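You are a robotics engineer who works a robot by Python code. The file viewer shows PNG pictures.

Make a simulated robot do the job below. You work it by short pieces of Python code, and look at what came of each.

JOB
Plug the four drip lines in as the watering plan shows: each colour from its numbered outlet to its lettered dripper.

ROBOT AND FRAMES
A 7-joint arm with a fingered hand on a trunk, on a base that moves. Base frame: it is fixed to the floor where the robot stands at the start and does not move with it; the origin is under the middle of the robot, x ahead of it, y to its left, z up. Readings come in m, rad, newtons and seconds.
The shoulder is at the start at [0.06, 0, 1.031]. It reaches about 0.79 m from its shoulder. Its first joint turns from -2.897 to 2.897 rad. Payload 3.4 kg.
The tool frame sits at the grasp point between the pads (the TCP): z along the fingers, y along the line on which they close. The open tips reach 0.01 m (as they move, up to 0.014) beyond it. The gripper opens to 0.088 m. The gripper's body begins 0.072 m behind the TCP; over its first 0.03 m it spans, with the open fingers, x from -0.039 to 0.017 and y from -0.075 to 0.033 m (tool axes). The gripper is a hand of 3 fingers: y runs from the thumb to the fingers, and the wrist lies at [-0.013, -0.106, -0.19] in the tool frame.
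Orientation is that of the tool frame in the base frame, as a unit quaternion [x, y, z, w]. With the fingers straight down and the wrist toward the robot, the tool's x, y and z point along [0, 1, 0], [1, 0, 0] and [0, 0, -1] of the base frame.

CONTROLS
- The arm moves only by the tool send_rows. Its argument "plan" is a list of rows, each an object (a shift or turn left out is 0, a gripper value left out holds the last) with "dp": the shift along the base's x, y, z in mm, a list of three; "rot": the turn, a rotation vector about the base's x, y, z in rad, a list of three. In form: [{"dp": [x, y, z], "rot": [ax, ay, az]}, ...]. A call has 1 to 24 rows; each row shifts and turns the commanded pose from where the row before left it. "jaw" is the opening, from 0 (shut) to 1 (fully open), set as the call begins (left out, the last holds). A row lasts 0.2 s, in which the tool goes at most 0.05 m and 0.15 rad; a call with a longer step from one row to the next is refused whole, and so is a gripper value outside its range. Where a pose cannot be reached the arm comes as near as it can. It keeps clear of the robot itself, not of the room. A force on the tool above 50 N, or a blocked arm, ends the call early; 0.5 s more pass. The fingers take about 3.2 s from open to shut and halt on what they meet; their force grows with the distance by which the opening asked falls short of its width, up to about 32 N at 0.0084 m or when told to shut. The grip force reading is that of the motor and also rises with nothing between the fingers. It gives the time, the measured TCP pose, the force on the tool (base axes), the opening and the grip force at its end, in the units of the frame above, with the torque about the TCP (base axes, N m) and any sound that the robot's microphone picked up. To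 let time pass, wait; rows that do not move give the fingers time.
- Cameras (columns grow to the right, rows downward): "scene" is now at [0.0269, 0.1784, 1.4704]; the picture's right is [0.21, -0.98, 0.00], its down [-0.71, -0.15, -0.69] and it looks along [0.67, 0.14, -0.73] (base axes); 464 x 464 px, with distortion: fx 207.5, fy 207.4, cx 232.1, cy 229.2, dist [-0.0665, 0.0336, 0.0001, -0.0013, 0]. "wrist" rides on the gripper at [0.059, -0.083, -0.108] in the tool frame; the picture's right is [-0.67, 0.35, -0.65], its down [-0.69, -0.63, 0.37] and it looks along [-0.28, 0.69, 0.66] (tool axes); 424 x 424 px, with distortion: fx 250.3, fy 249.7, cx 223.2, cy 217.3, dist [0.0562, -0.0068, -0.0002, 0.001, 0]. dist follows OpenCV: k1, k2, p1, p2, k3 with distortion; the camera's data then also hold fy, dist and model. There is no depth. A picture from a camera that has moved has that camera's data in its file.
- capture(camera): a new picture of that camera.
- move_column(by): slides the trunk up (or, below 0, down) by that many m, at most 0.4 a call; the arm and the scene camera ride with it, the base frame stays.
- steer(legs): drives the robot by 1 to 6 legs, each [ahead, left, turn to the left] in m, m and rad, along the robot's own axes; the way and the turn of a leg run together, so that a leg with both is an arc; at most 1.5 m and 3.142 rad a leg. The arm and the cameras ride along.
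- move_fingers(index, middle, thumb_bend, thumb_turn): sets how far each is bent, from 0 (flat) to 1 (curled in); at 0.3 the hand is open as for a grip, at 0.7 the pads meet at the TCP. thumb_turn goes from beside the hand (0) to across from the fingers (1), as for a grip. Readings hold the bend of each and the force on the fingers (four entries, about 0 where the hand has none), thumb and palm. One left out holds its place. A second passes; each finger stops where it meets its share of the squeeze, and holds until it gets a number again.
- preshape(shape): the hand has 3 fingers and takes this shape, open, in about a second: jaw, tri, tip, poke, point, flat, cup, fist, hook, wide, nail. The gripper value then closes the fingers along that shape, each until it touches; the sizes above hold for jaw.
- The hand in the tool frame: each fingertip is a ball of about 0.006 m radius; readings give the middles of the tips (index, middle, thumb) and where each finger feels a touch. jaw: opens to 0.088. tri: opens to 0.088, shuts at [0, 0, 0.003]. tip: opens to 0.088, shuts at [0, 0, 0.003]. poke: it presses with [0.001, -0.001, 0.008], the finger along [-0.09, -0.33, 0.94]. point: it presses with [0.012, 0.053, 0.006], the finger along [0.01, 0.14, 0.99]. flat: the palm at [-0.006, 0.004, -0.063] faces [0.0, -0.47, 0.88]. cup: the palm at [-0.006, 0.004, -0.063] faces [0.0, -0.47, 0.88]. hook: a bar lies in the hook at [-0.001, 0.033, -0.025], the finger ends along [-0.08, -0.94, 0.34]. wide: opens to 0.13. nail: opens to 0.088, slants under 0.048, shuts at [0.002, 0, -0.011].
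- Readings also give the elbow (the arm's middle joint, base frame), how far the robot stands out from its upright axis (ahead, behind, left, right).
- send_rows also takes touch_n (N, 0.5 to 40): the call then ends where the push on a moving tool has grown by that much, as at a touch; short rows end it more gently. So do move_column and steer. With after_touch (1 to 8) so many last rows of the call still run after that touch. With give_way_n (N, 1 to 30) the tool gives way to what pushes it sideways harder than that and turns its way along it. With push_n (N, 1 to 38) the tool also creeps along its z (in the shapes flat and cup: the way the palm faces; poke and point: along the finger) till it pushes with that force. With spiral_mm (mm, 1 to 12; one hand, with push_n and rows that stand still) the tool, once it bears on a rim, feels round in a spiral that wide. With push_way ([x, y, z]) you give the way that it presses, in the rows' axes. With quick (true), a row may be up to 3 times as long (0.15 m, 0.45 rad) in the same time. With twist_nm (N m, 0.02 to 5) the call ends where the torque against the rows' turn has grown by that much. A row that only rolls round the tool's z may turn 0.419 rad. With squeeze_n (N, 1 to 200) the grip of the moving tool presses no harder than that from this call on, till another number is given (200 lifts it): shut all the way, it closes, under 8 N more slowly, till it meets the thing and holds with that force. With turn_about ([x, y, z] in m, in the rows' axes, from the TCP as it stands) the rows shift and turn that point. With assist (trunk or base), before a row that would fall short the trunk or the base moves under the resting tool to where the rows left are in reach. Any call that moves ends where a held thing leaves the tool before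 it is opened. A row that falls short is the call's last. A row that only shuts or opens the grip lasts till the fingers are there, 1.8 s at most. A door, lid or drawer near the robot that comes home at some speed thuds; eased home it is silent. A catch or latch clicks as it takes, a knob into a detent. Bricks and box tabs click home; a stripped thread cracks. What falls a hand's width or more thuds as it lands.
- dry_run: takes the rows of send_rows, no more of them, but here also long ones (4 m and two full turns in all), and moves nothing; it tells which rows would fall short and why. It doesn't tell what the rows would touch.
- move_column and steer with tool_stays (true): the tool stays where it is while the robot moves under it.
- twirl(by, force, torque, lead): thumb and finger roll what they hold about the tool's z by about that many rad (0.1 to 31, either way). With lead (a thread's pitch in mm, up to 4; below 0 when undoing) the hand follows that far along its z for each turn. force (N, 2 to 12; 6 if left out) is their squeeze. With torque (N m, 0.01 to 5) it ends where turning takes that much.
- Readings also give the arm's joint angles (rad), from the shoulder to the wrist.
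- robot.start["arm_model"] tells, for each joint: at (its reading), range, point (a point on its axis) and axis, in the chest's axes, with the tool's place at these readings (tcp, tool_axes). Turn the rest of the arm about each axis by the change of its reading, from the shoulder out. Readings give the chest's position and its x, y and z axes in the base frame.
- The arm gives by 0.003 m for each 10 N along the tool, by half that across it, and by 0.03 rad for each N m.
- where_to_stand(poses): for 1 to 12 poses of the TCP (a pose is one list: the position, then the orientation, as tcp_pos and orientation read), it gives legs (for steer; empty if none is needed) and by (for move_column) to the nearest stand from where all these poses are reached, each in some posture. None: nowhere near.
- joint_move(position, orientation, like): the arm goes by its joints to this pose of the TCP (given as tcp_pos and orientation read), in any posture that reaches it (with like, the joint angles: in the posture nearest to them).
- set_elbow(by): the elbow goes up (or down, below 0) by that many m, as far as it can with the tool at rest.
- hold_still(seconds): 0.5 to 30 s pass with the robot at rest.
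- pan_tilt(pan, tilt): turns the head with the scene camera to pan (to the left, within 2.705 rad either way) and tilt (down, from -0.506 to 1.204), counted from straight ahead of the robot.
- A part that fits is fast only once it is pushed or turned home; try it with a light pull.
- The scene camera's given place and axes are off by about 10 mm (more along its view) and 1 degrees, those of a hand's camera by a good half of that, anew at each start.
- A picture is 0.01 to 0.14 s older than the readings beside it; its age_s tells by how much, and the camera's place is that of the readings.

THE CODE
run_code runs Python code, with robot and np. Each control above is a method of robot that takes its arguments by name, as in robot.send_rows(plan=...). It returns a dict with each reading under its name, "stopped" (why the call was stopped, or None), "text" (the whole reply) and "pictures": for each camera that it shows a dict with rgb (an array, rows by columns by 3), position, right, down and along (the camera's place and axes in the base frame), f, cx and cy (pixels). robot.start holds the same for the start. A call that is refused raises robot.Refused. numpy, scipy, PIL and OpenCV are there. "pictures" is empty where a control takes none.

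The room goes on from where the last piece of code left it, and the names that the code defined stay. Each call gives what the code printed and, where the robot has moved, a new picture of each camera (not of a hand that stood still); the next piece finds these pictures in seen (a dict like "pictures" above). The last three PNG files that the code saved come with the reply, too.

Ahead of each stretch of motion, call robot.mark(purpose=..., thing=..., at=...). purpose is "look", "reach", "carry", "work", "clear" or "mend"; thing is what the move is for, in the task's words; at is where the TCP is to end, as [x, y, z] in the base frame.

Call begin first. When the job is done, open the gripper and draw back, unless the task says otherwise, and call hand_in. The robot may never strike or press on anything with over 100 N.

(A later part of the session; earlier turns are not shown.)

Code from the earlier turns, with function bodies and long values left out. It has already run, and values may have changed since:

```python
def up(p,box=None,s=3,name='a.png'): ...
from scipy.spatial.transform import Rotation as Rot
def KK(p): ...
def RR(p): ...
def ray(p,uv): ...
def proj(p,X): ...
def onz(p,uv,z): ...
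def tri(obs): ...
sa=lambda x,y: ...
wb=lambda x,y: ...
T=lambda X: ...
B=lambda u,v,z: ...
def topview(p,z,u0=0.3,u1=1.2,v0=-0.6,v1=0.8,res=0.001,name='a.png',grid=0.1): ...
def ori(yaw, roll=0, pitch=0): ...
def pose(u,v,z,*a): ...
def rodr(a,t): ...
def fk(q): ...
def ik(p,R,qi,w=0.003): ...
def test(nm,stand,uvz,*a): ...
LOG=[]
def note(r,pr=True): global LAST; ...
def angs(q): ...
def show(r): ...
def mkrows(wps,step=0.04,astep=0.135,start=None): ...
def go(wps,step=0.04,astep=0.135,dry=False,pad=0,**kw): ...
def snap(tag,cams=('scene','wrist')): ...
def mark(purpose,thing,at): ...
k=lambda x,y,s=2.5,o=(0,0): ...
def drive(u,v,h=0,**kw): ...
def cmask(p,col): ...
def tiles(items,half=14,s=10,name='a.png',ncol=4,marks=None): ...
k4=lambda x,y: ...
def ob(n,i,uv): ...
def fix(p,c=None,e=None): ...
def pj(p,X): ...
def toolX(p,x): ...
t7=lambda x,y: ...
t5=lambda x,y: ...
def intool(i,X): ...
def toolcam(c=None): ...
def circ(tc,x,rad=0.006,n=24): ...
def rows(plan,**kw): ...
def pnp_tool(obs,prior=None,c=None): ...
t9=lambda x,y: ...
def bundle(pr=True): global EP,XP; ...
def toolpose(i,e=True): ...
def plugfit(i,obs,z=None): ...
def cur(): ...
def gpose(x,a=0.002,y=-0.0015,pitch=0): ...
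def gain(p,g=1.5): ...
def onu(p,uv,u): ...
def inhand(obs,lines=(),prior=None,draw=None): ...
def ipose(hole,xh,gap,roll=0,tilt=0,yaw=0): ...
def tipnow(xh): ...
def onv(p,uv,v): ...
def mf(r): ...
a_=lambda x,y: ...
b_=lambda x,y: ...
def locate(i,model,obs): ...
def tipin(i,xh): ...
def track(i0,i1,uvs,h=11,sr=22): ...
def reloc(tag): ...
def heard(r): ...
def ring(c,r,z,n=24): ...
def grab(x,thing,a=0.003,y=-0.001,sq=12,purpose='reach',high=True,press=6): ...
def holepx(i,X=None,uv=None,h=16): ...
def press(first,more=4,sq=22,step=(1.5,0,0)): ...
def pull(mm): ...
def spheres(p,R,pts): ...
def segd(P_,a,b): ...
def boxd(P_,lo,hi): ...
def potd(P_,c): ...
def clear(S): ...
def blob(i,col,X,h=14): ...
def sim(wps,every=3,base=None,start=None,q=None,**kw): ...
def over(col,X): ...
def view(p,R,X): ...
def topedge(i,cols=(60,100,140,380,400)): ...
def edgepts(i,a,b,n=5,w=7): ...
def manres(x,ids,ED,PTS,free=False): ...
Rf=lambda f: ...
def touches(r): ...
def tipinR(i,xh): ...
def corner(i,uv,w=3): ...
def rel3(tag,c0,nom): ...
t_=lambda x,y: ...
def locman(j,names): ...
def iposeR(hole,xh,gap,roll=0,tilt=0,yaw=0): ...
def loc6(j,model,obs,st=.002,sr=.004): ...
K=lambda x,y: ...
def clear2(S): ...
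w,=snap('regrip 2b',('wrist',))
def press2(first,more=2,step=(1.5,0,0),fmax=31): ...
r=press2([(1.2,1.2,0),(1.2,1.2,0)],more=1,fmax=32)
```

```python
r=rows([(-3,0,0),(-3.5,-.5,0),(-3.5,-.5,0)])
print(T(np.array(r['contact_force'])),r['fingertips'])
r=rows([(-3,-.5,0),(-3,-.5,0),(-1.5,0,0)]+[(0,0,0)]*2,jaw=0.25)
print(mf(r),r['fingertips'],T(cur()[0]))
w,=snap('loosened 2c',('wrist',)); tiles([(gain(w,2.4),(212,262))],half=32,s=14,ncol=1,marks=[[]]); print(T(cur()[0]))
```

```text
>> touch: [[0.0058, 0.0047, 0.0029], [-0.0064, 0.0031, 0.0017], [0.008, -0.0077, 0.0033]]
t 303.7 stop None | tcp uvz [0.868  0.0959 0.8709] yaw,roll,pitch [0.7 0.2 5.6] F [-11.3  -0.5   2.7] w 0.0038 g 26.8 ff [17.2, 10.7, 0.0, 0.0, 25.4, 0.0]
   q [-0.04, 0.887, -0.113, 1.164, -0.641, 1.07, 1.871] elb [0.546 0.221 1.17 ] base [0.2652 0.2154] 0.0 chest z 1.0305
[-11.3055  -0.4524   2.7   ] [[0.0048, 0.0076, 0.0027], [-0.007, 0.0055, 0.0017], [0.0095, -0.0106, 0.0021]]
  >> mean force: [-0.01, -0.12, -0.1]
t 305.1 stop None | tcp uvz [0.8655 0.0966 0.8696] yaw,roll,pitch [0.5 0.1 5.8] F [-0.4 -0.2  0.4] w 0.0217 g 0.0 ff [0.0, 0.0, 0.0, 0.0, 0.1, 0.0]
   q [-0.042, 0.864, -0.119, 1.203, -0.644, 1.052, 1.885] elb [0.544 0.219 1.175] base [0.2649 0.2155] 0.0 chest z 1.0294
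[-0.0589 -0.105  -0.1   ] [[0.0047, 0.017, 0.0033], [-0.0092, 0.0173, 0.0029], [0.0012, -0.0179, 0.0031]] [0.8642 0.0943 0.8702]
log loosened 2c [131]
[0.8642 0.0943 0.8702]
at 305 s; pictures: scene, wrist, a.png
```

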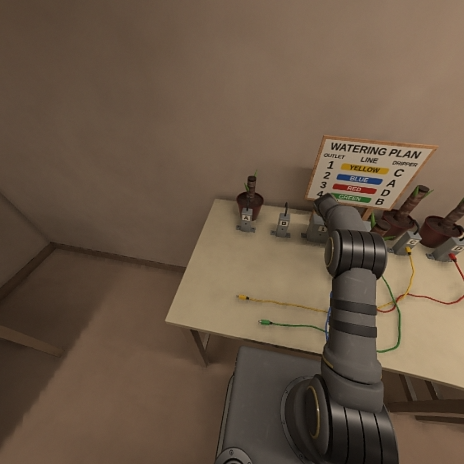

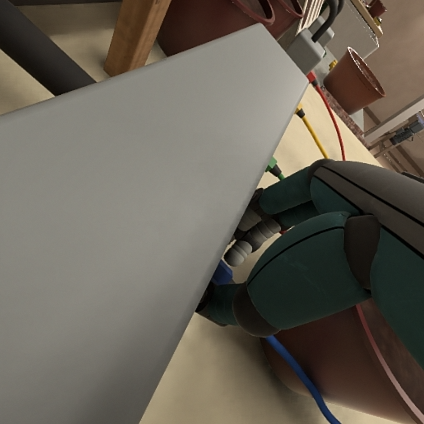

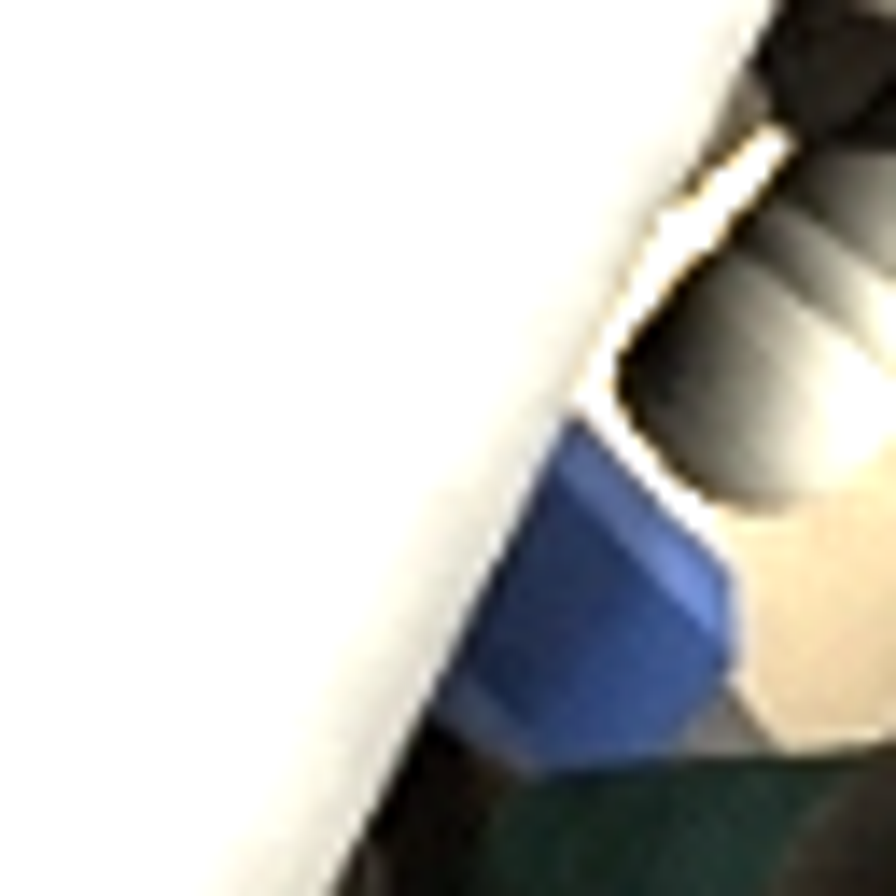

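```python
print([(j,LOG[j]['tag'],LOG[j]['cam']) for j in range(26,54) if LOG[j]['cam']=='wrist'])
js=[j for j in range(27,53) if LOG[j]['cam']=='wrist'][-16:]
tiles([(gain(LOG[j],1.5),pj(fix(LOG[j]),B(.878,-.3288,.868))[0]) for j in js],half=30,s=4,ncol=4,marks=[[]]*16); print(js)
for j in js:
    rd=LOG[j]['read']; print(j,LOG[j]['tag'],T(toolpose(j,False)[0]),T(np.array(rd['contact_force'])).round(1),rd['grasp_force'])
```

```text
[(27, 'D touch', 'wrist'), (29, 'D push', 'wrist'), (31, 'D push', 'wrist'), (33, 'D push', 'wrist'), (35, 'D spiral', 'wrist'), (37, 'D pull', 'wrist'), (39, 'D home', 'wrist'), (41, 'D look', 'wrist'), (43, 'D regrip', 'wrist'), (45, 'D regrip closed', 'wrist'), (46, 'D press', 'wrist'), (47, 'D press', 'wrist'), (48, 'D press', 'wrist'), (49, 'D press', 'wrist'), (50, 'D pull', 'wrist'), (52, 'over yR', 'wrist'), (53, 'closed yellow line, right plug', 'wrist')]
[27, 29, 31, 33, 35, 37, 39, 41, 43, 45, 46, 47, 48, 49, 50, 52]
27 D touch [ 0.8638 -0.3285  0.8701] [-0.9 -0.1 -0.2] 12.1
29 D push [ 0.8645 -0.3289  0.8702] [-4.  -0.1 -0.4] 11.7
31 D push [ 0.8654 -0.3299  0.8713] [-9.4  0.1 -0.8] 17.0
33 D push [ 0.8662 -0.3297  0.8712] [-16.6   0.5  -0.7] 21.4
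35 D spiral [ 0.8669 -0.3282  0.8702] [-10.8  -0.8   1. ] 21.3
37 D pull [ 0.8653 -0.3254  0.8697] [5.2 1.6 0.6] 22.2
39 D home [ 0.8707 -0.3291  0.8691] [-17.1   0.6  -0.2] 26.1
41 D look [ 0.8205 -0.3227  0.8903] [-0.6 -0.4 -0.3] 0.0
43 D regrip [ 0.8611 -0.3311  0.8711] [-0.5  0.2 -0.5] 0.1
45 D regrip closed [ 0.8625 -0.3284  0.8718] [ 0.1 -0.4  1. ] 22.0
46 D press [ 0.8643 -0.3281  0.8717] [-5.3 -1.2  2.8] 23.9
47 D press [ 0.8664 -0.3288  0.8723] [-11.3   0.8   5.9] 23.9
48 D press [ 0.8656 -0.329   0.8731] [-16.1   1.5   6.2] 24.5
49 D press [ 0.8712 -0.329   0.8739] [-15.3   2.3   7.6] 24.4
50 D pull [ 0.8684 -0.3277  0.873 ] [ 4.7 -2.2  7.2] 24.2
52 over yR [ 0.5891 -0.3186  0.8715] [0.1 0.2 0.6] 0.0
at 305 s; pictures: a.png
```

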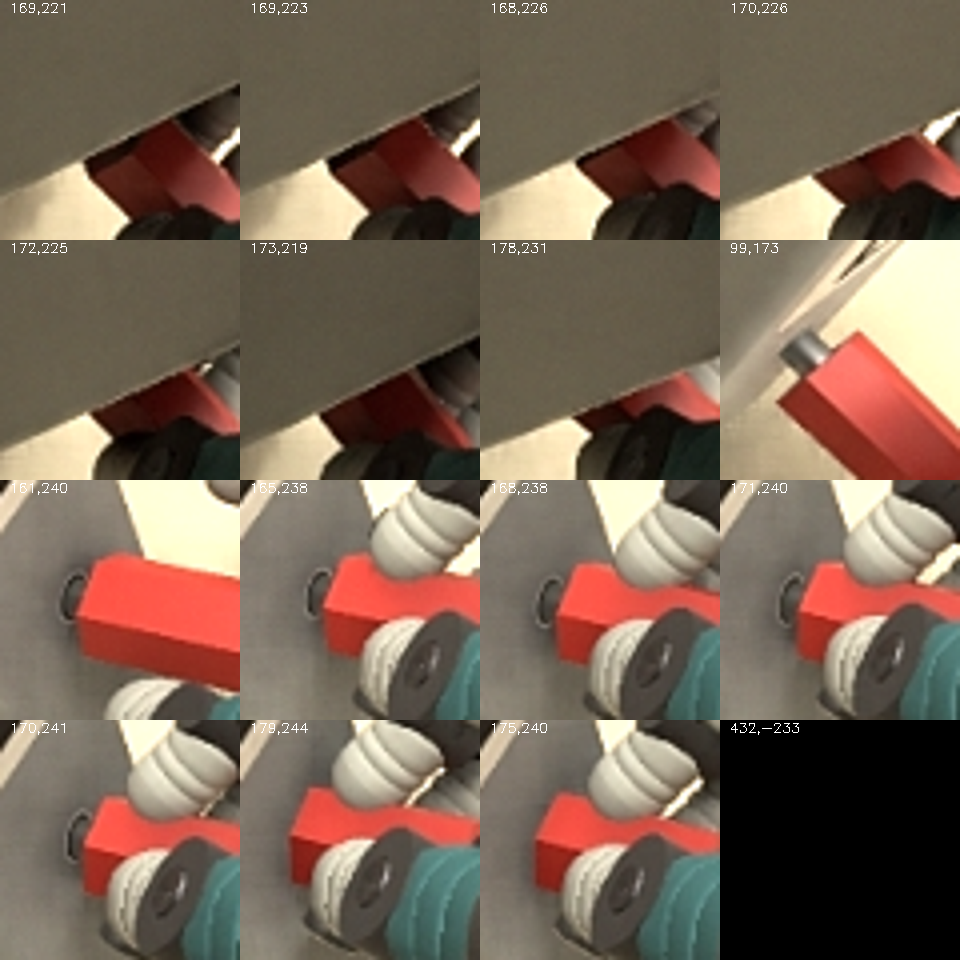

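```python
mark('mend','blue line plug at outlet 2 (did not snap): draw it out and feed it in again',B(0.850,0.094,0.871))
r=rows([(0.5,-.5,0.5)]+[(0,0,0)]*4,jaw=0,squeeze_n=20)
print(mf(r),T(np.array(r['wrist_torque'])),r['fingertips'],T(cur()[0]))
for n in range(4):
    r=rows([(-1.5,0,0),(-1.5,0,0),(0,0,0),(0,0,0)]); F=mf(r)
    print(F,T(np.array(r['wrist_torque'])),r['fingertips'],T(cur()[0]))
    if F[0]<1.2 or F[0]>11: break
w,=snap('pull 2',('wrist',)); tiles([(gain(w,2.2),(212,262))],half=45,s=10,ncol=1,marks=[[]])
```

```text
>> mean force: [0.27, -0.43, 0.44]
  >> touch: [[0.0049, 0.0053, 0.0033], [-0.0079, 0.0036, 0.0031], [-0.0003, -0.009, 0.003]]
t 307.3 stop None | tcp uvz [0.8662 0.095  0.8702] yaw,roll,pitch [0.5 0.1 5.8] F [-0.3 -0.2  1.1] w 0.0055 g 19.2 ff [13.4, 6.3, 0.0, 0.0, 19.1, 0.0]
   q [-0.04, 0.866, -0.119, 1.201, -0.644, 1.054, 1.883] elb [0.543 0.219 1.175] base [0.2649 0.2154] 0.0 chest z 1.0294
[ 0.0674 -0.5033  0.44  ] [-0.0223 -0.0008 -0.06  ] [[0.0039, 0.008, 0.0031], [-0.0082, 0.0073, 0.0031], [0.0001, -0.0119, 0.0025]] [0.8646 0.0923 0.8704]
  >> mean force: [3.88, 1.19, -0.11]
  >> touch: [[0.0041, 0.0046, 0.0035], [-0.0075, 0.0042, 0.0033], [0.0003, -0.0091, 0.0025]]
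t 308.2 stop None | tcp uvz [0.864  0.0954 0.8703] yaw,roll,pitch [0.5 0.2 5.8] F [ 3.6 -1.8 -0.3] w 0.0055 g 20.0 ff [13.3, 6.0, 0.0, 0.0, 18.9, 0.1]
   q [-0.042, 0.857, -0.119, 1.213, -0.644, 1.049, 1.887] elb [0.542 0.223 1.176] base [0.265  0.2155] 0.0 chest z 1.0294
[ 4.0241 -0.5262 -0.11  ] [0.0223 0.0008 0.    ] [[0.0039, 0.008, 0.0031], [-0.0082, 0.0073, 0.0031], [0.0015, -0.0128, 0.0022]] [0.8646 0.093  0.8708]
  >> mean force: [-0.16, -0.34, -0.03]
  >> touch: [[0.0043, 0.0037, 0.003], [-0.0082, 0.0047, 0.0021], [-0.0008, -0.0094, 0.0029]]
t 309.1 stop None | tcp uvz [0.861  0.0951 0.8696] yaw,roll,pitch [0.5 0.1 5.8] F [ 0.1  0.6 -0.5] w 0.0051 g 20.4 ff [12.9, 7.0, 0.0, 0.0, 19.9, 0.0]
   q [-0.045, 0.843, -0.122, 1.237, -0.648, 1.038, 1.894] elb [0.539 0.218 1.182] base [0.2649 0.2154] 0.0 chest z 1.0294
[-0.2866 -0.243  -0.03  ] [-0.0166 -0.0364  0.01  ] [[0.0045, 0.0068, 0.0037], [-0.0082, 0.0073, 0.0031], [-0.0011, -0.0117, 0.0024]] [0.8598 0.0939 0.8701]
log pull 2 [132]
at 309 s; pictures: scene, wrist, a.png
```

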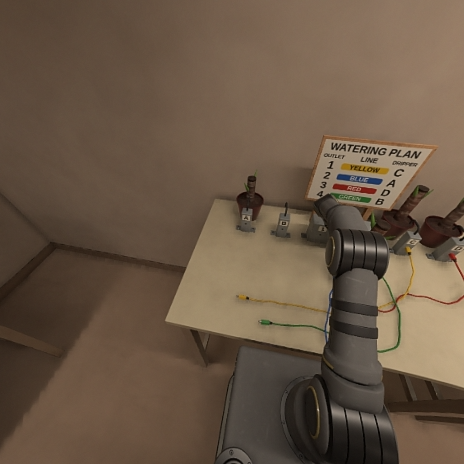

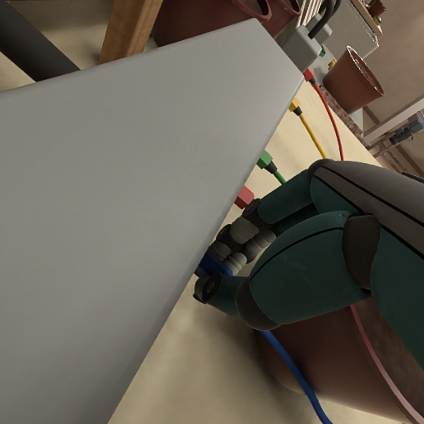

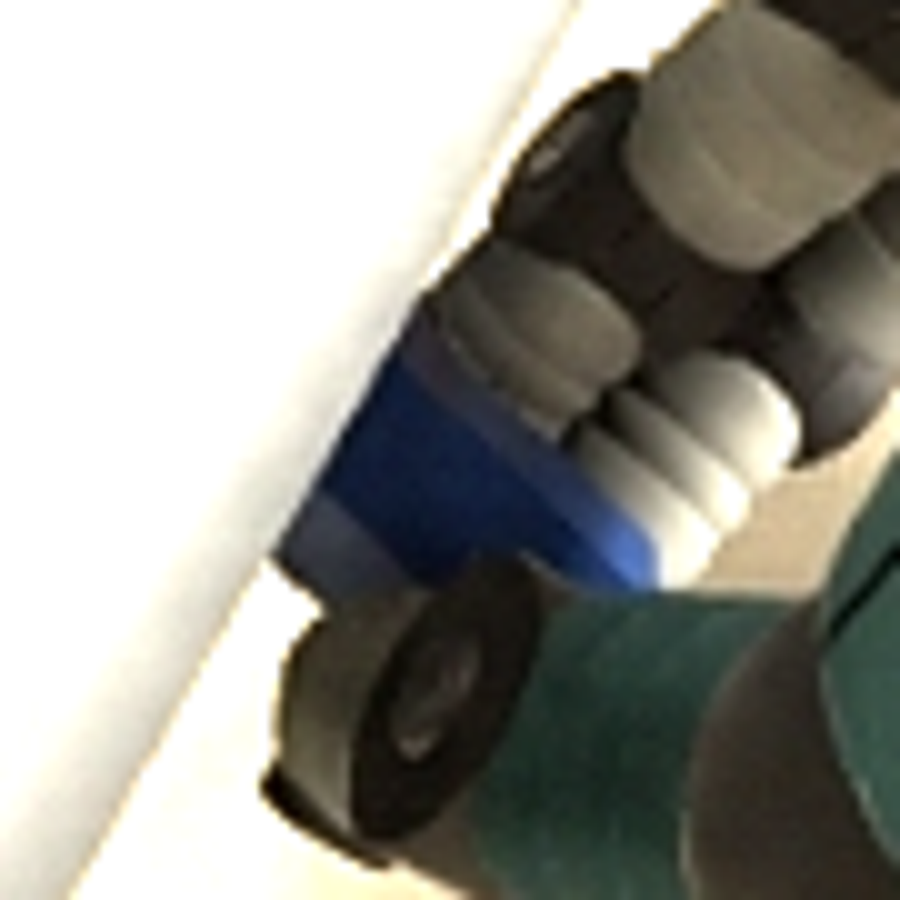

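```python
r=rows([(-4,0,0),(-5,2,0,0,.02,0),(-5,6,0,0,.02,0),(-3,6,0)])
w,=snap('clear 2',('wrist',)); tiles([(gain(w,2.2),(210,262))],half=45,s=10,ncol=1,marks=[[]]); print(T(cur()[0]),r['fingertips'])
```

```text
>> touch: [[0.0037, 0.0036, 0.0038], [-0.0081, 0.004, 0.0028], [-0.0016, -0.0092, 0.0027]]
t 311.3 stop None | tcp uvz [0.8435 0.1091 0.8721] yaw,roll,pitch [ 0.5 -0.1  3.6] F [-0.4  0.3 -0.6] w 0.0051 g 20.3 ff [12.7, 7.3, 0.0, 0.0, 20.0, 0.1]
   q [-0.08, 0.798, -0.124, 1.312, -0.649, 1.065, 1.909] elb [0.53  0.23  1.189] base [0.2649 0.2154] 0.0 chest z 1.0294
log clear 2 [133]
[0.8427 0.1078 0.8704] [[0.0045, 0.0068, 0.0037], [-0.0082, 0.0073, 0.0031], [-0.0011, -0.0117, 0.0024]]
at 311 s; pictures: scene, wrist, a.png
```

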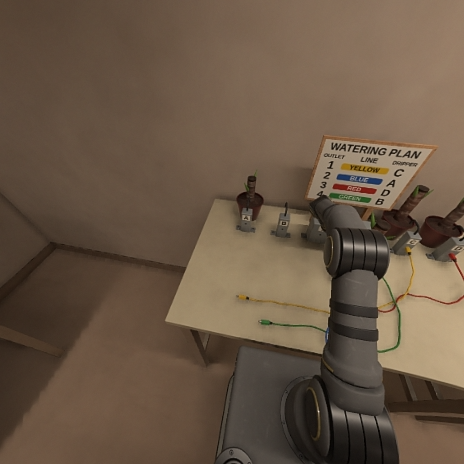

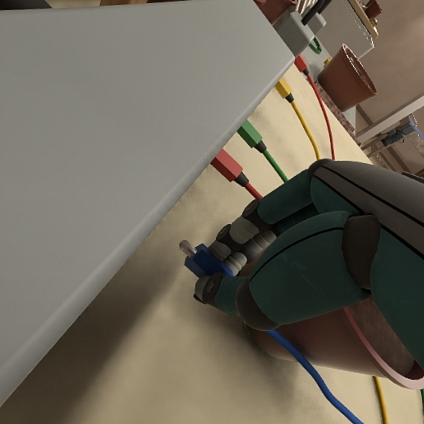

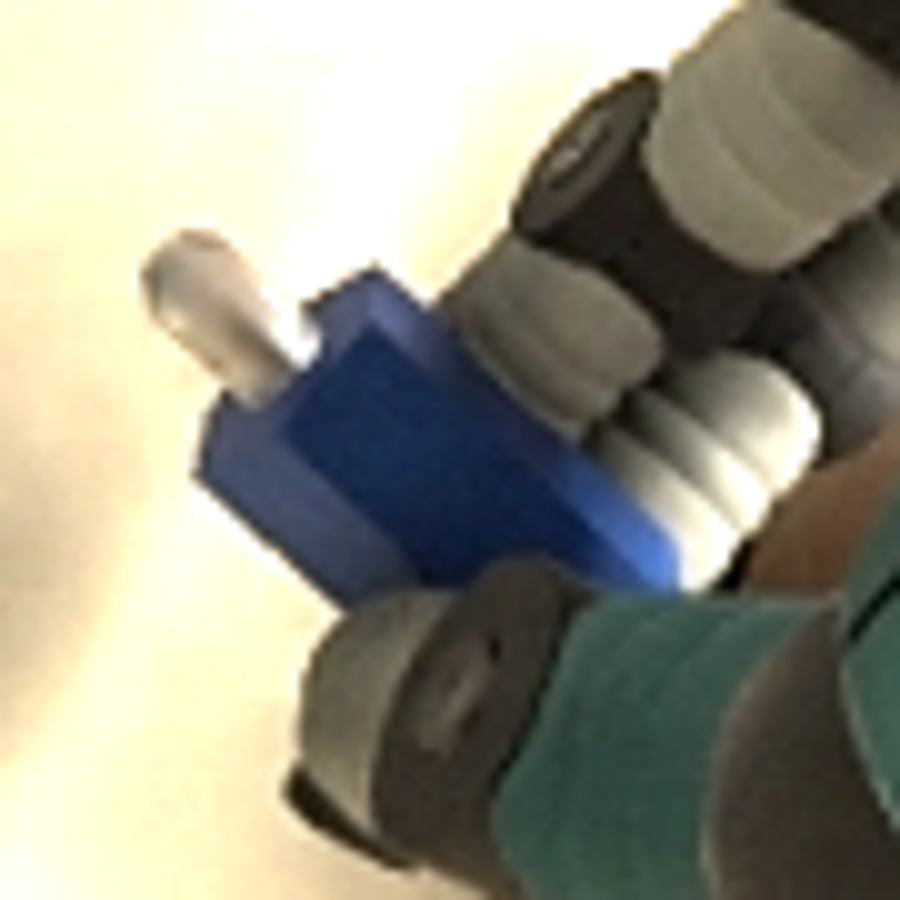

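```python
o=(165,217); K=lambda x,y:k(x,y,10,o)
xh=inhand({0:K(374,264),1:K(372,318),2:K(279,428),3:K(192,472),7:K(212,400),8:K(672,537),4:K(682,590),'t':K(165,252)},[((2,5),K(420,585)),((3,6),K(340,608)),((1,4),K(600,520))],{1:(-0.0023,0.0007)})
p0,R0=toolpose(133,False); print(T(tipin(133,xh)),T((R0*Rot.from_euler('xyz',xh[3:])).apply([1,0,0])))
print('tip when freed',T(tipin(132,xh)))
p=fix(LOG[133]); tiles([(gain(p,1.5),(232,170)),(gain(p,1.5),(254,138))],half=24,s=10,ncol=2,marks=[pj(p,np.array([B(u,v,.869) for u in (.852,.862,.886) for v in (.035,-.0257)]))]*2)
```

```text
centre [ 4.8 -2.1  1.8] rpy [-28.9  -0.7  -0.2] sd [0.3 0.4 0.6] [1.  0.9 0.7] tip [24.6 -2.2  2. ] res [-0.1 -2.5 -1.  -0.2 -1.8  1.  -1.   0.2 -1.8  0.1  0.5 -1.2  0.4  3.6  1.9  2.4  4.7  0.5 -2.6  0.2]
[0.8674 0.1102 0.8699] [0.9987 0.0101 0.0491]
tip when freed [0.8845 0.0963 0.8705]
at 311 s; pictures: a.png
```

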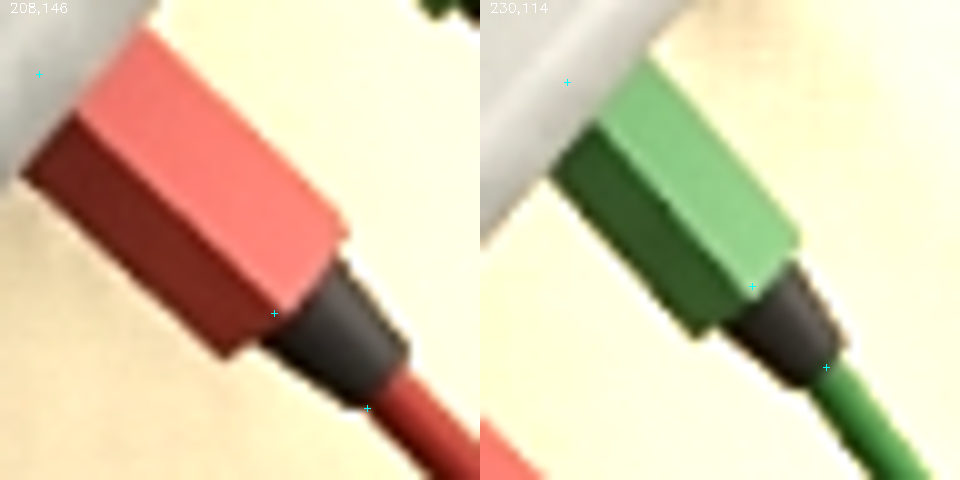

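```python
mark('work','blue line plug into outlet 2',B(.870,.094,.872))
r=rows([(2.5,-5,0.5,0,.011,0),(4,-6,.5,0,.011,0),(4,-3,.5,0,.011,0),(3,0,0)])
print(T(cur()[0]),tipnow(xh))
r=rows([(1.5,0,0)]*9,touch_n=4)
print(T(np.array(r['contact_force'])),T(np.array(r['wrist_torque'])),r['fingertips'],T(cur()[0]),tipnow(xh))
```

```text
>> touch: [[0.0044, 0.0046, 0.0029], [-0.0075, 0.004, 0.003], [-0.001, -0.0095, 0.0029]]
t 312.7 stop None | tcp uvz [0.8549 0.0951 0.8722] yaw,roll,pitch [ 0.5 -0.   1.6] F [ 0.2  0.5 -0.5] w 0.0051 g 19.9 ff [13.1, 6.4, 0.0, 0.0, 19.8, 0.0]
   q [-0.038, 0.876, -0.115, 1.168, -0.623, 1.127, 1.819] elb [0.542 0.22  1.171] base [0.2649 0.2155] 0.0 chest z 1.0294
[0.8551 0.0931 0.8724] (array([0.8798, 0.0955, 0.871 ]), array([0.9998, 0.0106, 0.0154]))
  >> touch: [[0.0046, 0.0039, 0.0024], [-0.0081, 0.004, 0.0031], [-0.0004, -0.0092, 0.0028]]
  >> stopped in row 9: the force on the tool changed by as much as was asked; the commanded pose now lies on the row's line, as far along as the tool got
t 315.1 stop stopped in row 9: the force on the tool changed by as much as was asked; the commanded pose now lies on the row's line, as far along as the tool got | tcp uvz [0.8652 0.0938 0.8717] yaw,roll,pitch [ 0.3 -0.   1.6] F [-0.2 -0.7  0.7] w 0.0051 g 19.7 ff [13.6, 6.1, 0.0, 0.0, 18.6, 0.1]
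   q [-0.033, 0.918, -0.112, 1.096, -0.614, 1.154, 1.801] elb [0.552 0.221 1.162] base [0.2649 0.2154] 0.0 chest z 1.0294
[-0.1993 -0.6784  0.7   ] [ 0.    0.   -0.03] [[0.0045, 0.0068, 0.0037], [-0.0082, 0.0073, 0.0031], [0.0001, -0.0122, 0.0019]] [0.864  0.0923 0.872 ] (array([0.8887, 0.0947, 0.8706]), array([0.9998, 0.01  , 0.0143]))
at 315 s; pictures: scene, wrist
```

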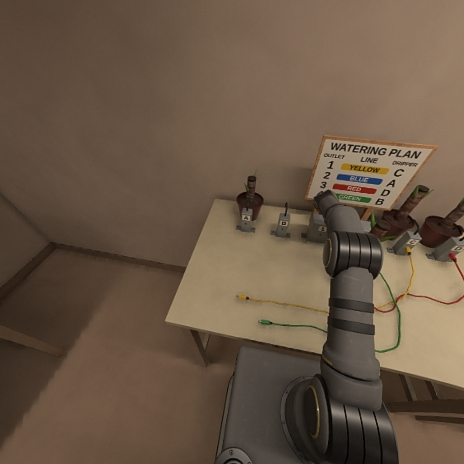

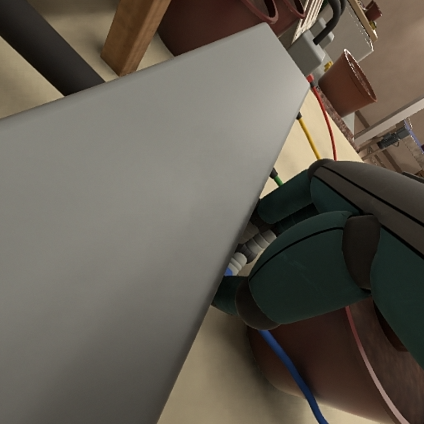

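```python
def st(r):
    print('   F',T(np.array(r['contact_force'])).round(1),'M',T(np.array(r['wrist_torque'])).round(2),r['fingertips'],T(cur()[0]),heard(r))
r=rows([(1.5,0.4,0),(1.5,0.4,0,0,-.015,0),(1.5,0.4,0,0,-.015,0)],jaw=0,squeeze_n=30); st(r)
if not heard(r):
    r=note(robot.move_fingers(thumb_turn=0.93)); st(r)
if not heard(r):
    r=press2([(1.7,0.4,0)]*3,more=2,step=(1.5,0.3,0),fmax=29)
```

```text
>> touch: [[0.0063, 0.0056, 0.0032], [-0.0087, 0.0046, 0.0039], [-0.0002, -0.0078, 0.0023]]
t 317.2 stop None | tcp uvz [0.8654 0.0937 0.872 ] yaw,roll,pitch [0.6 0.2 3.2] F [-6.5 -3.2 -1.6] w 0.0042 g 30.3 ff [19.7, 9.1, 0.0, 0.1, 26.7, 0.1]
   q [-0.037, 0.901, -0.117, 1.126, -0.618, 1.121, 1.822] elb [0.551 0.218 1.166] base [0.2649 0.2154] 0.0 chest z 1.0302
   F [-6.5 -3.2 -1.6] M [-0.03  0.05 -0.09] [[0.0065, 0.0086, 0.0031], [-0.0102, 0.0056, 0.0035], [0.0001, -0.0122, 0.0019]] [0.8648 0.093  0.8731] []
t 318.2 stop None | tcp uvz [0.8648 0.0969 0.8721] yaw,roll,pitch [1.  0.3 3.1] F [-11.3   2.9  -1.7] w 0.0046 g 22.7 ff [16.8, 5.8, 0.1, 0.0, 23.5, 0.0]
   q [-0.038, 0.895, -0.115, 1.136, -0.618, 1.115, 1.822] elb [0.549 0.22  1.166] base [0.2649 0.2155] 0.0 chest z 1.0307
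   F [-11.3   2.9  -1.7] M [-0.02 -0.    0.09] [[0.0059, 0.0091, 0.0032], [-0.0115, 0.0044, 0.0033], [0.0062, -0.0099, 0.0022]] [0.8631 0.0955 0.8731] []
  >> touch: [[0.0062, 0.0053, 0.0037], [-0.0082, 0.0041, 0.0028], [0.0104, -0.0059, 0.002]]
t 319.4 stop None | tcp uvz [0.8661 0.0972 0.8742] yaw,roll,pitch [0.7 0.2 2.6] F [-21.8   1.5  -2.3] w 0.0039 g 23.2 ff [16.9, 9.3, 0.0, 0.0, 20.5, 0.0]
   q [-0.038, 0.915, -0.113, 1.1, -0.613, 1.138, 1.81] elb [0.551 0.221 1.162] base [0.2648 0.2155] 0.0 chest z 1.0302
   total 5.1 M [-0.03  0.06  0.06] [[0.0059, 0.0091, 0.0032], [-0.0115, 0.0044, 0.0033], [0.0092, -0.0094, 0.0008]] [0.8646 0.0966 0.8732]
  >> touch: [[0.012, 0.0062, 0.0044], [-0.0079, 0.0028, 0.0027], [0.0166, -0.0061, 0.0008]]
t 320.3 stop None | tcp uvz [0.8658 0.0969 0.8737] yaw,roll,pitch [0.7 0.1 2.5] F [-29.2   1.   -0.5] w 0.0039 g 25.3 ff [20.6, 8.2, 0.1, 0.0, 22.3, 0.0]
   q [-0.037, 0.923, -0.113, 1.089, -0.611, 1.143, 1.806] elb [0.55  0.22  1.162] base [0.2648 0.2155] 0.0 chest z 1.0302
   total 8.1 M [0.02 0.07 0.14] [[0.01, 0.009, 0.0049], [-0.0113, 0.0043, 0.0013], [0.0155, -0.0096, 0.0007]] [0.8637 0.0951 0.8716]
log pressed [134]
at 320 s; pictures: scene, wrist, b.png
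```

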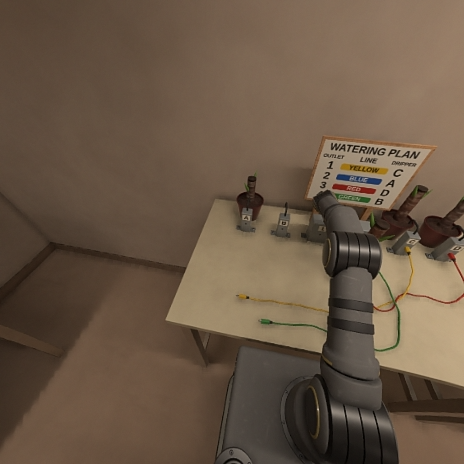

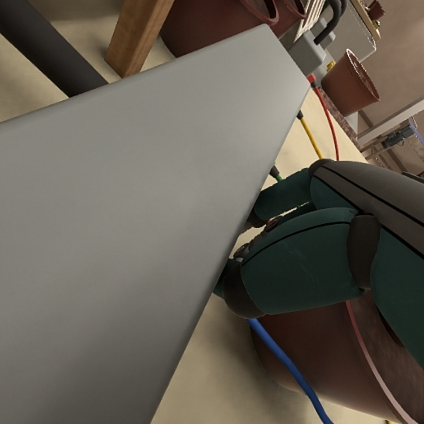

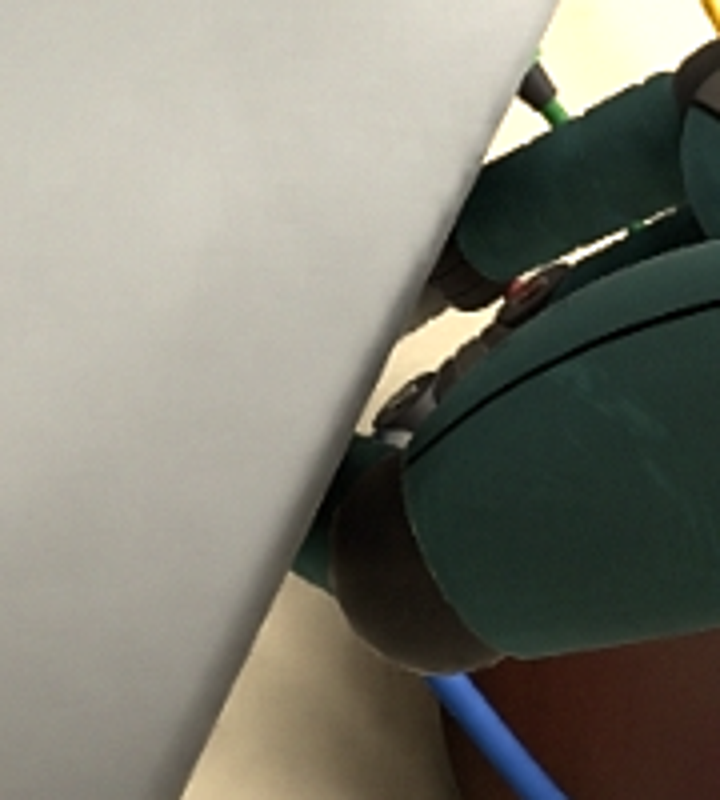

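```python
print(r['text'])
r=rows([(-3,0,0),(-3.5,-.5,0),(-3,-.5,0)]); st(r)
r=rows([(-3,-.5,0),(-2.5,-.5,0),(-1.5,0,0)]+[(0,0,0)]*2,jaw=0.25); st(r)
w,=snap('loosened 2d',('wrist',)); tiles([(gain(w,2.4),(212,262))],half=32,s=14,ncol=1,marks=[pj(fix(w),np.array([B(.862,.0945,.869),B(.857,.0945,.869)]))]); print(T(cur()[0]))
```

```text
time_s: 320.3
tcp_pos: [0.7477, 0.4472, 0.8737]
orientation: [0.976, 0.218, 0.021, -0.006]
contact_force: [-27.0, -11.2, -0.5]
wrist_torque: [-0.01, 0.07, 0.14]
gripper_width: 0.0039
grasp_force: 25.3
shape: fingers
bend: [0.64, 0.71, 0.66, 0.9]
finger forces: [20.6, 8.2, 0.1, 0.0, 22.3, 0.0]
fingertips: [[0.01, 0.009, 0.0049], [-0.0113, 0.0043, 0.0013], [0.0155, -0.0096, 0.0007]]
touch: [[0.012, 0.0062, 0.0044], [-0.0079, 0.0028, 0.0027], [0.0166, -0.0061, 0.0008]]
joint angles: [-0.037, 0.923, -0.113, 1.089, -0.611, 1.143, 1.806]
elbow: [0.4097, 0.4282, 1.1617]
joints allow a turn about the tool's z of: [0.349, -2.793]
trunk travel left (down, up): [-0.504, 0.086]
robot x, y, heading: [0.1516, 0.3059, 0.428]
stands out: [0.672, 0.276, 0.265, 0.266]
chest position: [0.1463, 0.3045, 1.0302]
chest axes: [[0.9106, 0.4132, 0.0034], [-0.4132, 0.9107, -0.0007], [-0.0034, -0.0008, 1.0]]
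head pan, tilt: [0.209, 0.815]
  >> touch: [[0.011, 0.007, 0.004], [-0.0085, 0.0005, 0.0023], [0.0169, -0.006, 0.001]]
t 321.3 stop None | tcp uvz [0.8632 0.0971 0.8736] yaw,roll,pitch [ 0.8 -0.1  3. ] F [-12.6   2.5  -2.1] w 0.0043 g 21.5 ff [17.4, 3.9, 0.1, 0.0, 21.6, 0.0]
   q [-0.045, 0.894, -0.122, 1.143, -0.621, 1.114, 1.831] elb [0.548 0.22  1.167] base [0.2651 0.2155] 0.0 chest z 1.031
   F [-12.6   2.5  -2.1] M [-0.01 -0.    0.2 ] [[0.0115, 0.0097, 0.0043], [-0.0113, 0.0043, 0.0013], [0.0182, -0.0094, 0.0005]] [0.8631 0.0959 0.872 ] []
  >> mean force: [0.02, 0.28, -0.44]
t 323.3 stop None | tcp uvz [0.8595 0.0961 0.8729] yaw,roll,pitch [ 0.4 -0.2  3.5] F [ 0.8 -0.2 -1. ] w 0.023 g 0.1 ff [0.1, 0.0, 0.0, 0.0, 0.0, 0.0]
   q [-0.051, 0.867, -0.127, 1.183, -0.625, 1.098, 1.847] elb [0.54  0.224 1.174] base [0.2649 0.2155] 0.0 chest z 1.0314
   F [ 0.8 -0.2 -1. ] M [-0.02  0.01  0.02] [[0.0063, 0.0172, 0.003], [-0.0105, 0.0171, 0.0032], [0.0008, -0.0176, 0.0027]] [0.8581 0.0942 0.8737] []
log loosened 2d [135]
[0.8581 0.0942 0.8737]
at 323 s; pictures: scene, wrist, a.png
```

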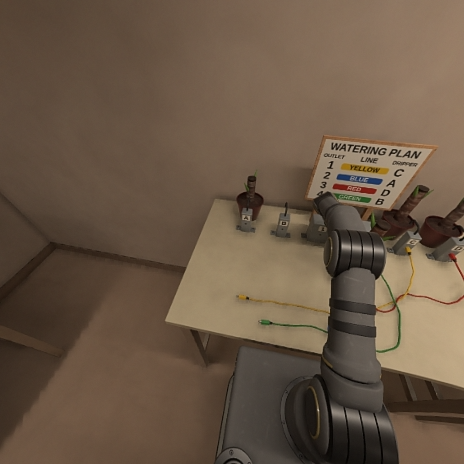

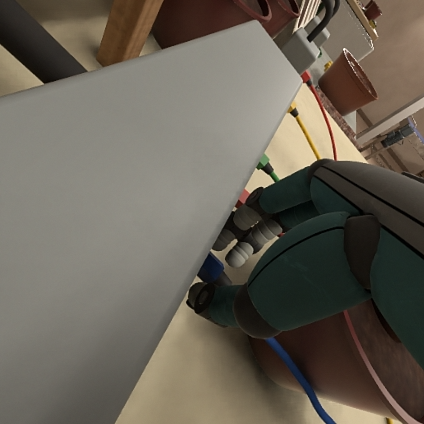

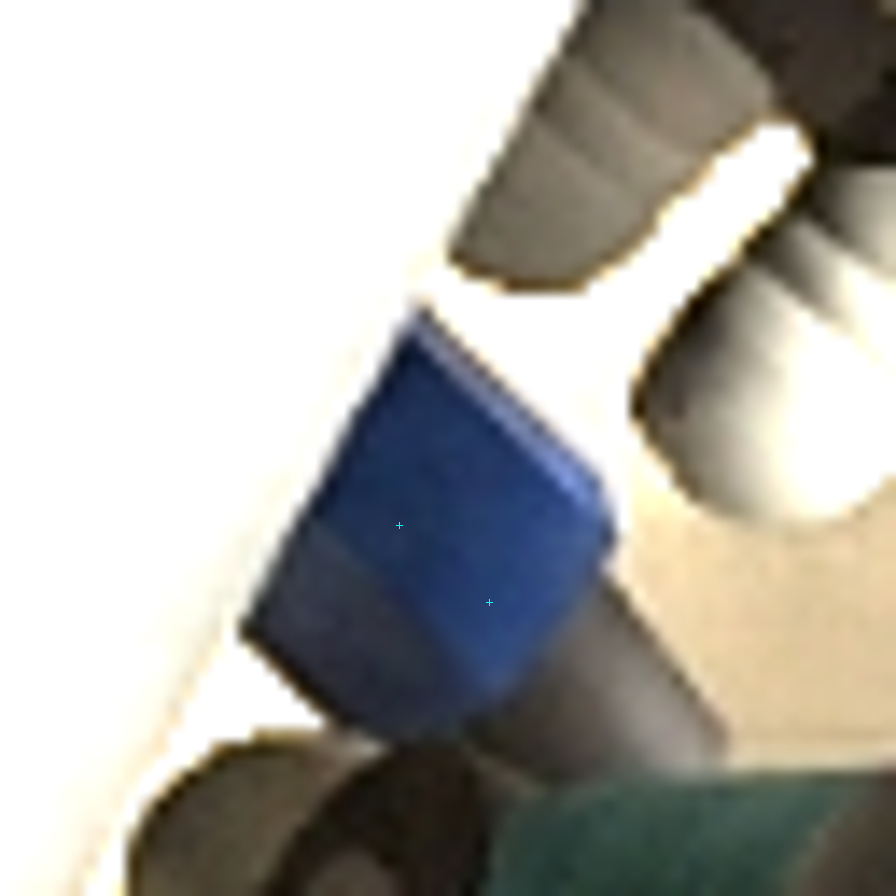

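```python
r=rows([(3,-1,-.8),(2.6,-.8,-.7)]+[(0,0,0)]*4,jaw=0,squeeze_n=30); st(r)
def ecc(r,H):
    F=mf(r); M=T(np.array(r['wrist_torque'])); P=(T(np.array(r['tcp_pos']))+T(cur()[0]))/2; u=H[0]-P[0]
    v=P[1]+(u*F[1]-M[2])/F[0]; z=P[2]+(M[1]+u*F[2])/F[0]
    print('   F',F.round(1),'M',M.round(2),'P',P.round(4),'e mm',round((v-H[1])*1e3,1),round((z-H[2])*1e3,1),[t[0] for t in r['fingertips']],[t[1] for t in r['fingertips']],heard(r)); return F,v-H[1],z-H[2]
Hh=(0.888,0.0953,0.8705)
mark('work','blue line plug into outlet 2',B(.870,.094,.872))
r=rows([(2,0.7,0.2)]*4+[(0,0,0)]*3); ecc(r,Hh)
```

```text
>> mean force: [-0.92, -1.28, 0.23]
  >> touch: [[0.0052, 0.0052, 0.0032], [-0.0085, 0.0047, 0.0042], [-0.0001, -0.0087, 0.0025]]
t 325.0 stop None | tcp uvz [0.8647 0.0939 0.8717] yaw,roll,pitch [ 0.5 -0.2  3.4] F [-1.9 -0.8 -0.3] w 0.0049 g 29.9 ff [18.9, 10.6, 0.0, 0.0, 28.6, 0.1]
   q [-0.044, 0.901, -0.126, 1.136, -0.62, 1.11, 1.834] elb [0.55  0.223 1.167] base [0.2649 0.2154] 0.0 chest z 1.0314
   F [-1.9 -0.8 -0.3] M [ 0.02  0.01 -0.03] [[0.0048, 0.0075, 0.0031], [-0.0097, 0.0073, 0.0032], [-0.0003, -0.0108, 0.002]] [0.8647 0.0927 0.8694] []
  >> mean force: [-9.73, -7.23, -0.28]
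  >> touch: [[0.0051, 0.0057, 0.0033], [-0.0101, 0.0043, 0.0035], [-0.0008, -0.0078, 0.0018]]
t 326.5 stop None | tcp uvz [0.8699 0.0956 0.8715] yaw,roll,pitch [ 0.1 -0.2  3.2] F [-10.2  -2.1  -0.3] w 0.0044 g 29.9 ff [19.8, 12.0, 0.1, 0.1, 28.0, 0.0]
   q [-0.042, 0.93, -0.124, 1.082, -0.613, 1.136, 1.82] elb [0.553 0.223 1.157] base [0.2649 0.2154] 0.0 chest z 1.0309
   F [-11.9  -2.5  -0.3] M [-0.01  0.02 -0.05] P [0.8703 0.0949 0.872 ] e mm -0.8 0.4 [0.0048, -0.0097, -0.0008] [0.0075, 0.0073, -0.0108] []
at 327 s; pictures: scene, wrist
```

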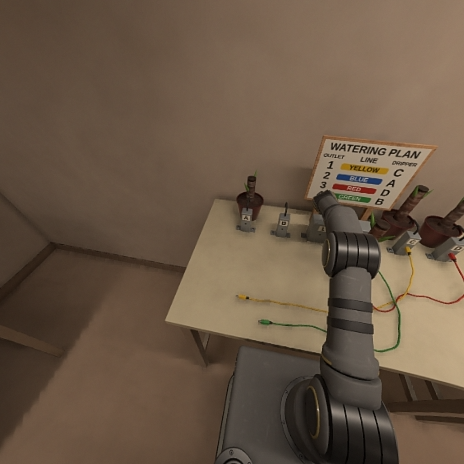

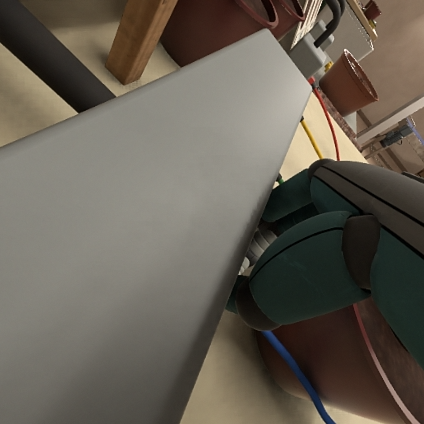

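```python
r=rows([(1.5,0.4,0,0,-.012,0),(1.5,0.4,0,0,-.012,0)]+[(0,0,0)]*3); ecc(r,Hh)
```

```text
>> mean force: [-9.45, -9.01, -0.24]
  >> touch: [[0.0045, 0.0049, 0.0037], [-0.0099, 0.0034, 0.0031], [-0.001, -0.0078, 0.0025]]
  >> heard: snap
t 327.6 stop None | tcp uvz [0.8731 0.0944 0.8716] yaw,roll,pitch [ 0.5 -0.1  4.3] F [-12.2  -3.9  -1. ] w 0.0044 g 29.7 ff [20.8, 12.0, 0.0, 0.0, 27.6, 0.0]
   q [-0.044, 0.922, -0.126, 1.1, -0.614, 1.11, 1.834] elb [0.552 0.219 1.162] base [0.2649 0.2154] 0.0 chest z 1.0309
   F [-12.3  -4.3  -0.2] M [ 0.    0.08 -0.07] P [0.8721 0.0934 0.8712] e mm -2.1 -5.1 [0.0048, -0.0097, -0.0008] [0.0075, 0.0073, -0.0108] ['heard: snap']
at 328 s; pictures: scene, wrist
```

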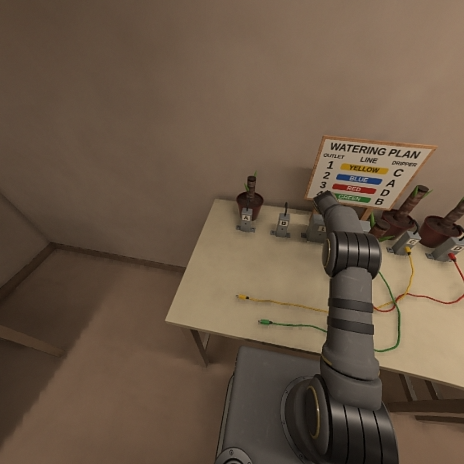

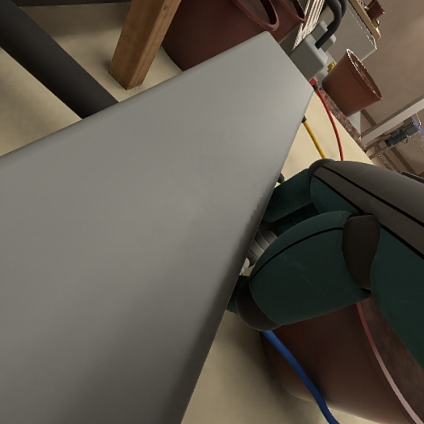

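```python
r=rows([(-2.5,-.8,0),(-3,-1,0),(-3,-1,0),(-1.5,-.5,0)]+[(0,0,0)]*2); F=mf(r); st(r)
if F[0]<5.5 and F[0]>1:
    r=rows([(-1.5,0,0)]+[(0,0,0)]*2); F=mf(r); st(r)
print('pull',F)
if F[0]>4:
    mark('clear','blue line plug in outlet 2',B(0.855,0.11,0.90))
    r=rows([(F[0]/2.2,0,0)]); r=rows([(0,0,0)]*2,jaw=0.34); st(r)
    w,=snap('released 2',('wrist',)); tiles([(gain(w,2.2),(222,272))],half=45,s=8,ncol=1,marks=[pj(fix(w),np.array([B(.862,.0945,.869),B(.857,.0945,.869)]))])
```

```text
>> mean force: [3.69, 0.36, -0.21]
  >> touch: [[0.0063, 0.0046, 0.0037], [-0.0081, 0.0043, 0.0031], [0.0009, -0.0078, 0.0018]]
t 329.1 stop None | tcp uvz [0.8691 0.0954 0.8726] yaw,roll,pitch [0.8 0.  4.7] F [ 4.1 -0.9 -0.9] w 0.0041 g 30.2 ff [18.9, 9.2, 0.1, 0.1, 27.4, 0.1]
   q [-0.047, 0.885, -0.131, 1.161, -0.621, 1.077, 1.848] elb [0.545 0.221 1.169] base [0.265  0.2155] 0.0 chest z 1.0307
   F [ 4.1 -0.9 -0.9] M [-0.03  0.01 -0.02] [[0.006, 0.008, 0.0035], [-0.0104, 0.006, 0.0032], [0.003, -0.0109, 0.0017]] [0.8677 0.0928 0.8706] []
  >> mean force: [5.56, 1.47, -0.06]
  >> touch: [[0.0058, 0.0052, 0.0031], [-0.008, 0.0027, 0.0017], [0.002, -0.0083, 0.0025]]
t 329.8 stop None | tcp uvz [0.8687 0.0955 0.8726] yaw,roll,pitch [0.8 0.1 4.9] F [ 6.7 -1.1 -0.3] w 0.0041 g 29.7 ff [18.9, 9.2, 0.0, 0.0, 27.4, 0.0]
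   q [-0.049, 0.88, -0.133, 1.168, -0.621, 1.072, 1.852] elb [0.545 0.22  1.172] base [0.2649 0.2155] 0.0 chest z 1.0307
   F [ 6.7 -1.1 -0.3] M [-0.02 -0.02 -0.04] [[0.006, 0.008, 0.0035], [-0.0101, 0.0056, 0.0026], [0.003, -0.0109, 0.0017]] [0.8678 0.0939 0.8717] []
pull [ 5.669  -0.9681 -0.06  ]
  >> touch: [[0.0049, 0.0054, 0.003], [-0.0101, 0.0027, 0.0023], [0.0007, -0.0082, 0.0018]]
t 330.6 stop None | tcp uvz [0.8693 0.0957 0.8729] yaw,roll,pitch [0.7 0.2 4.9] F [ 3.5 -0.4  0.5] w 0.0038 g 30.3 ff [20.1, 9.1, 0.0, 0.0, 28.5, 0.0]
   q [-0.047, 0.887, -0.131, 1.155, -0.62, 1.079, 1.847] elb [0.544 0.221 1.167] base [0.2649 0.2154] 0.0 chest z 1.0307
  >> mean force: [0.57, -0.17, -0.33]
t 332.7 stop None | tcp uvz [0.8685 0.0949 0.8723] yaw,roll,pitch [0.6 0.2 4.9] F [-0.4  0.4  0.3] w 0.0297 g 0.1 ff [0.0, 0.0, 0.1, 0.1, 0.0, 0.0]
   q [-0.049, 0.887, -0.131, 1.154, -0.618, 1.082, 1.847] elb [0.546 0.223 1.17 ] base [0.2649 0.2155] 0.0 chest z 1.0312
   F [-0.4  0.4  0.3] M [ 0.02  0.   -0.05] [[0.0053, 0.0213, 0.0045], [-0.0097, 0.0215, 0.0028], [0.0002, -0.0216, 0.0019]] [0.8686 0.0955 0.8726] []
log released 2 [136]
at 333 s; pictures: scene, wrist, a.png
```

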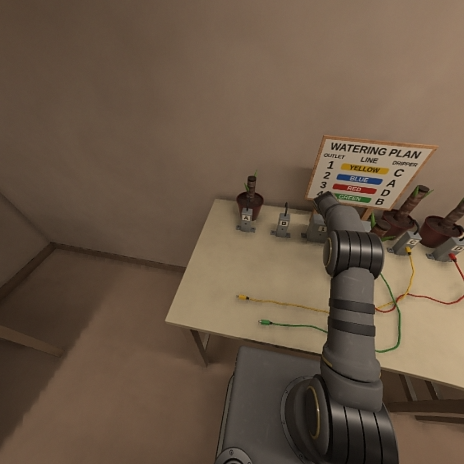

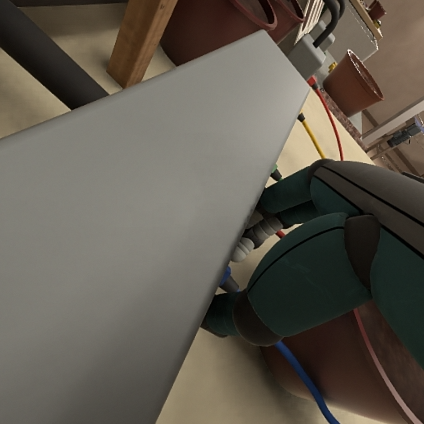

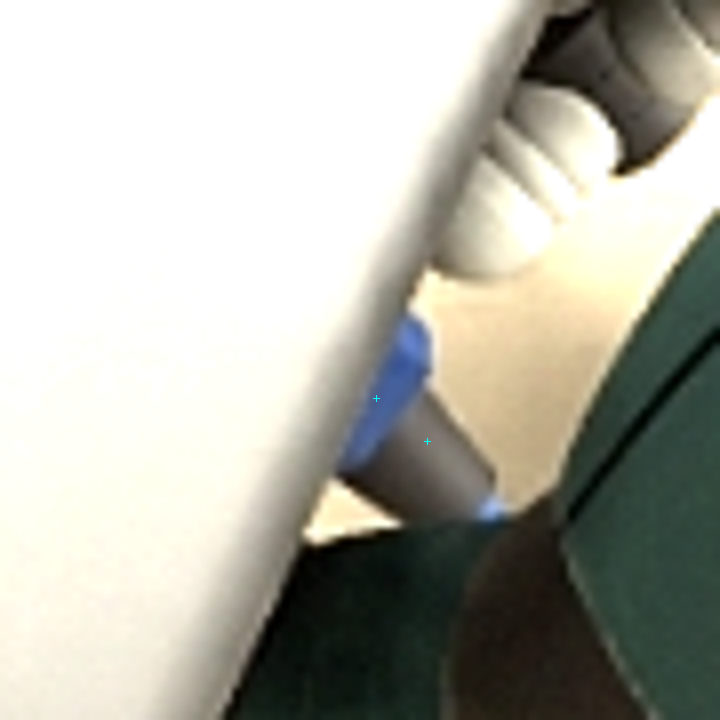

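```python
s,=snap('scene after 2',('scene',)); i=len(LOG)-1
yL=blob(i,'y',B(.592,.425,.827)) if True else None; gL=blob(i,'g',B(.522,.343,.827)); print(yL,gL)
p=fix(s); tiles([(gain(s,1.2),pj(p,B(*yL))[0]),(gain(s,1.2),pj(p,B(*gL))[0])],half=24,s=10,ncol=2)
p0,R0=cur()
W=[(p0+B(-.007,.002,.025),R0),(B(.85,.15,.92),ori(2,0,3)),(B(.78,.30,.925),ori(30)),(B(.66,.41,.89),ori(70)),(B(yL[0],yL[1]-.003,.858),ori(92))]
sim(W,every=3,step=0.035,astep=0.13)
go(W,dry=True,step=0.035,astep=0.13)
```

```text
log scene after 2 [137]
[0.5916 0.4169 0.8275] [0.5249 0.3354 0.8275]
0 [0.864 0.096 0.889] e0.000 [-0.06  0.83 -0.13  1.19 -0.62  1.1   1.84] elb [0.54 0.22 1.18] {'pot': 27, 'man': 9}
3 [0.84  0.181 0.922] e0.000 [-0.2   0.68 -0.09  1.33 -0.65  1.18  1.86] elb [0.51 0.25 1.21] {'man': 31}
6 [0.797 0.273 0.925] e0.000 [-0.35  0.51 -0.    1.6  -0.74  1.1   1.86] elb [0.47 0.27 1.24] {}
9 [0.739 0.353 0.918] e0.000 [-0.47  0.34  0.1   1.87 -0.84  0.96  1.86] elb [0.43 0.27 1.27] {}
12 [0.67  0.408 0.894] e0.000 [-0.57  0.21  0.18  2.15 -1.    0.77  1.89] elb [0.39 0.27 1.28] {}
15 [0.603 0.414 0.864] e0.000 [-0.62  0.06  0.22  2.47 -1.3   0.51  2.01] elb [0.36 0.25 1.29] {}
16 [0.592 0.414 0.858] e0.000 [-0.62  0.05  0.23  2.52 -1.38  0.47  2.06] elb [0.36 0.25 1.29] {}
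{'stem': (47, 0), 'leaf': (67, 1), 'pot': (27, 0), 'man': (9, 0), 'sign': (47, 0), 'plants': (115, 5)}
17 every row is in reach
fingertips at the last pose, as now bent (base frame): [[0.383, 0.635, 0.854], [0.389, 0.622, 0.855], [0.347, 0.611, 0.856]]
at 333 s; pictures: scene, wrist, a.png
```

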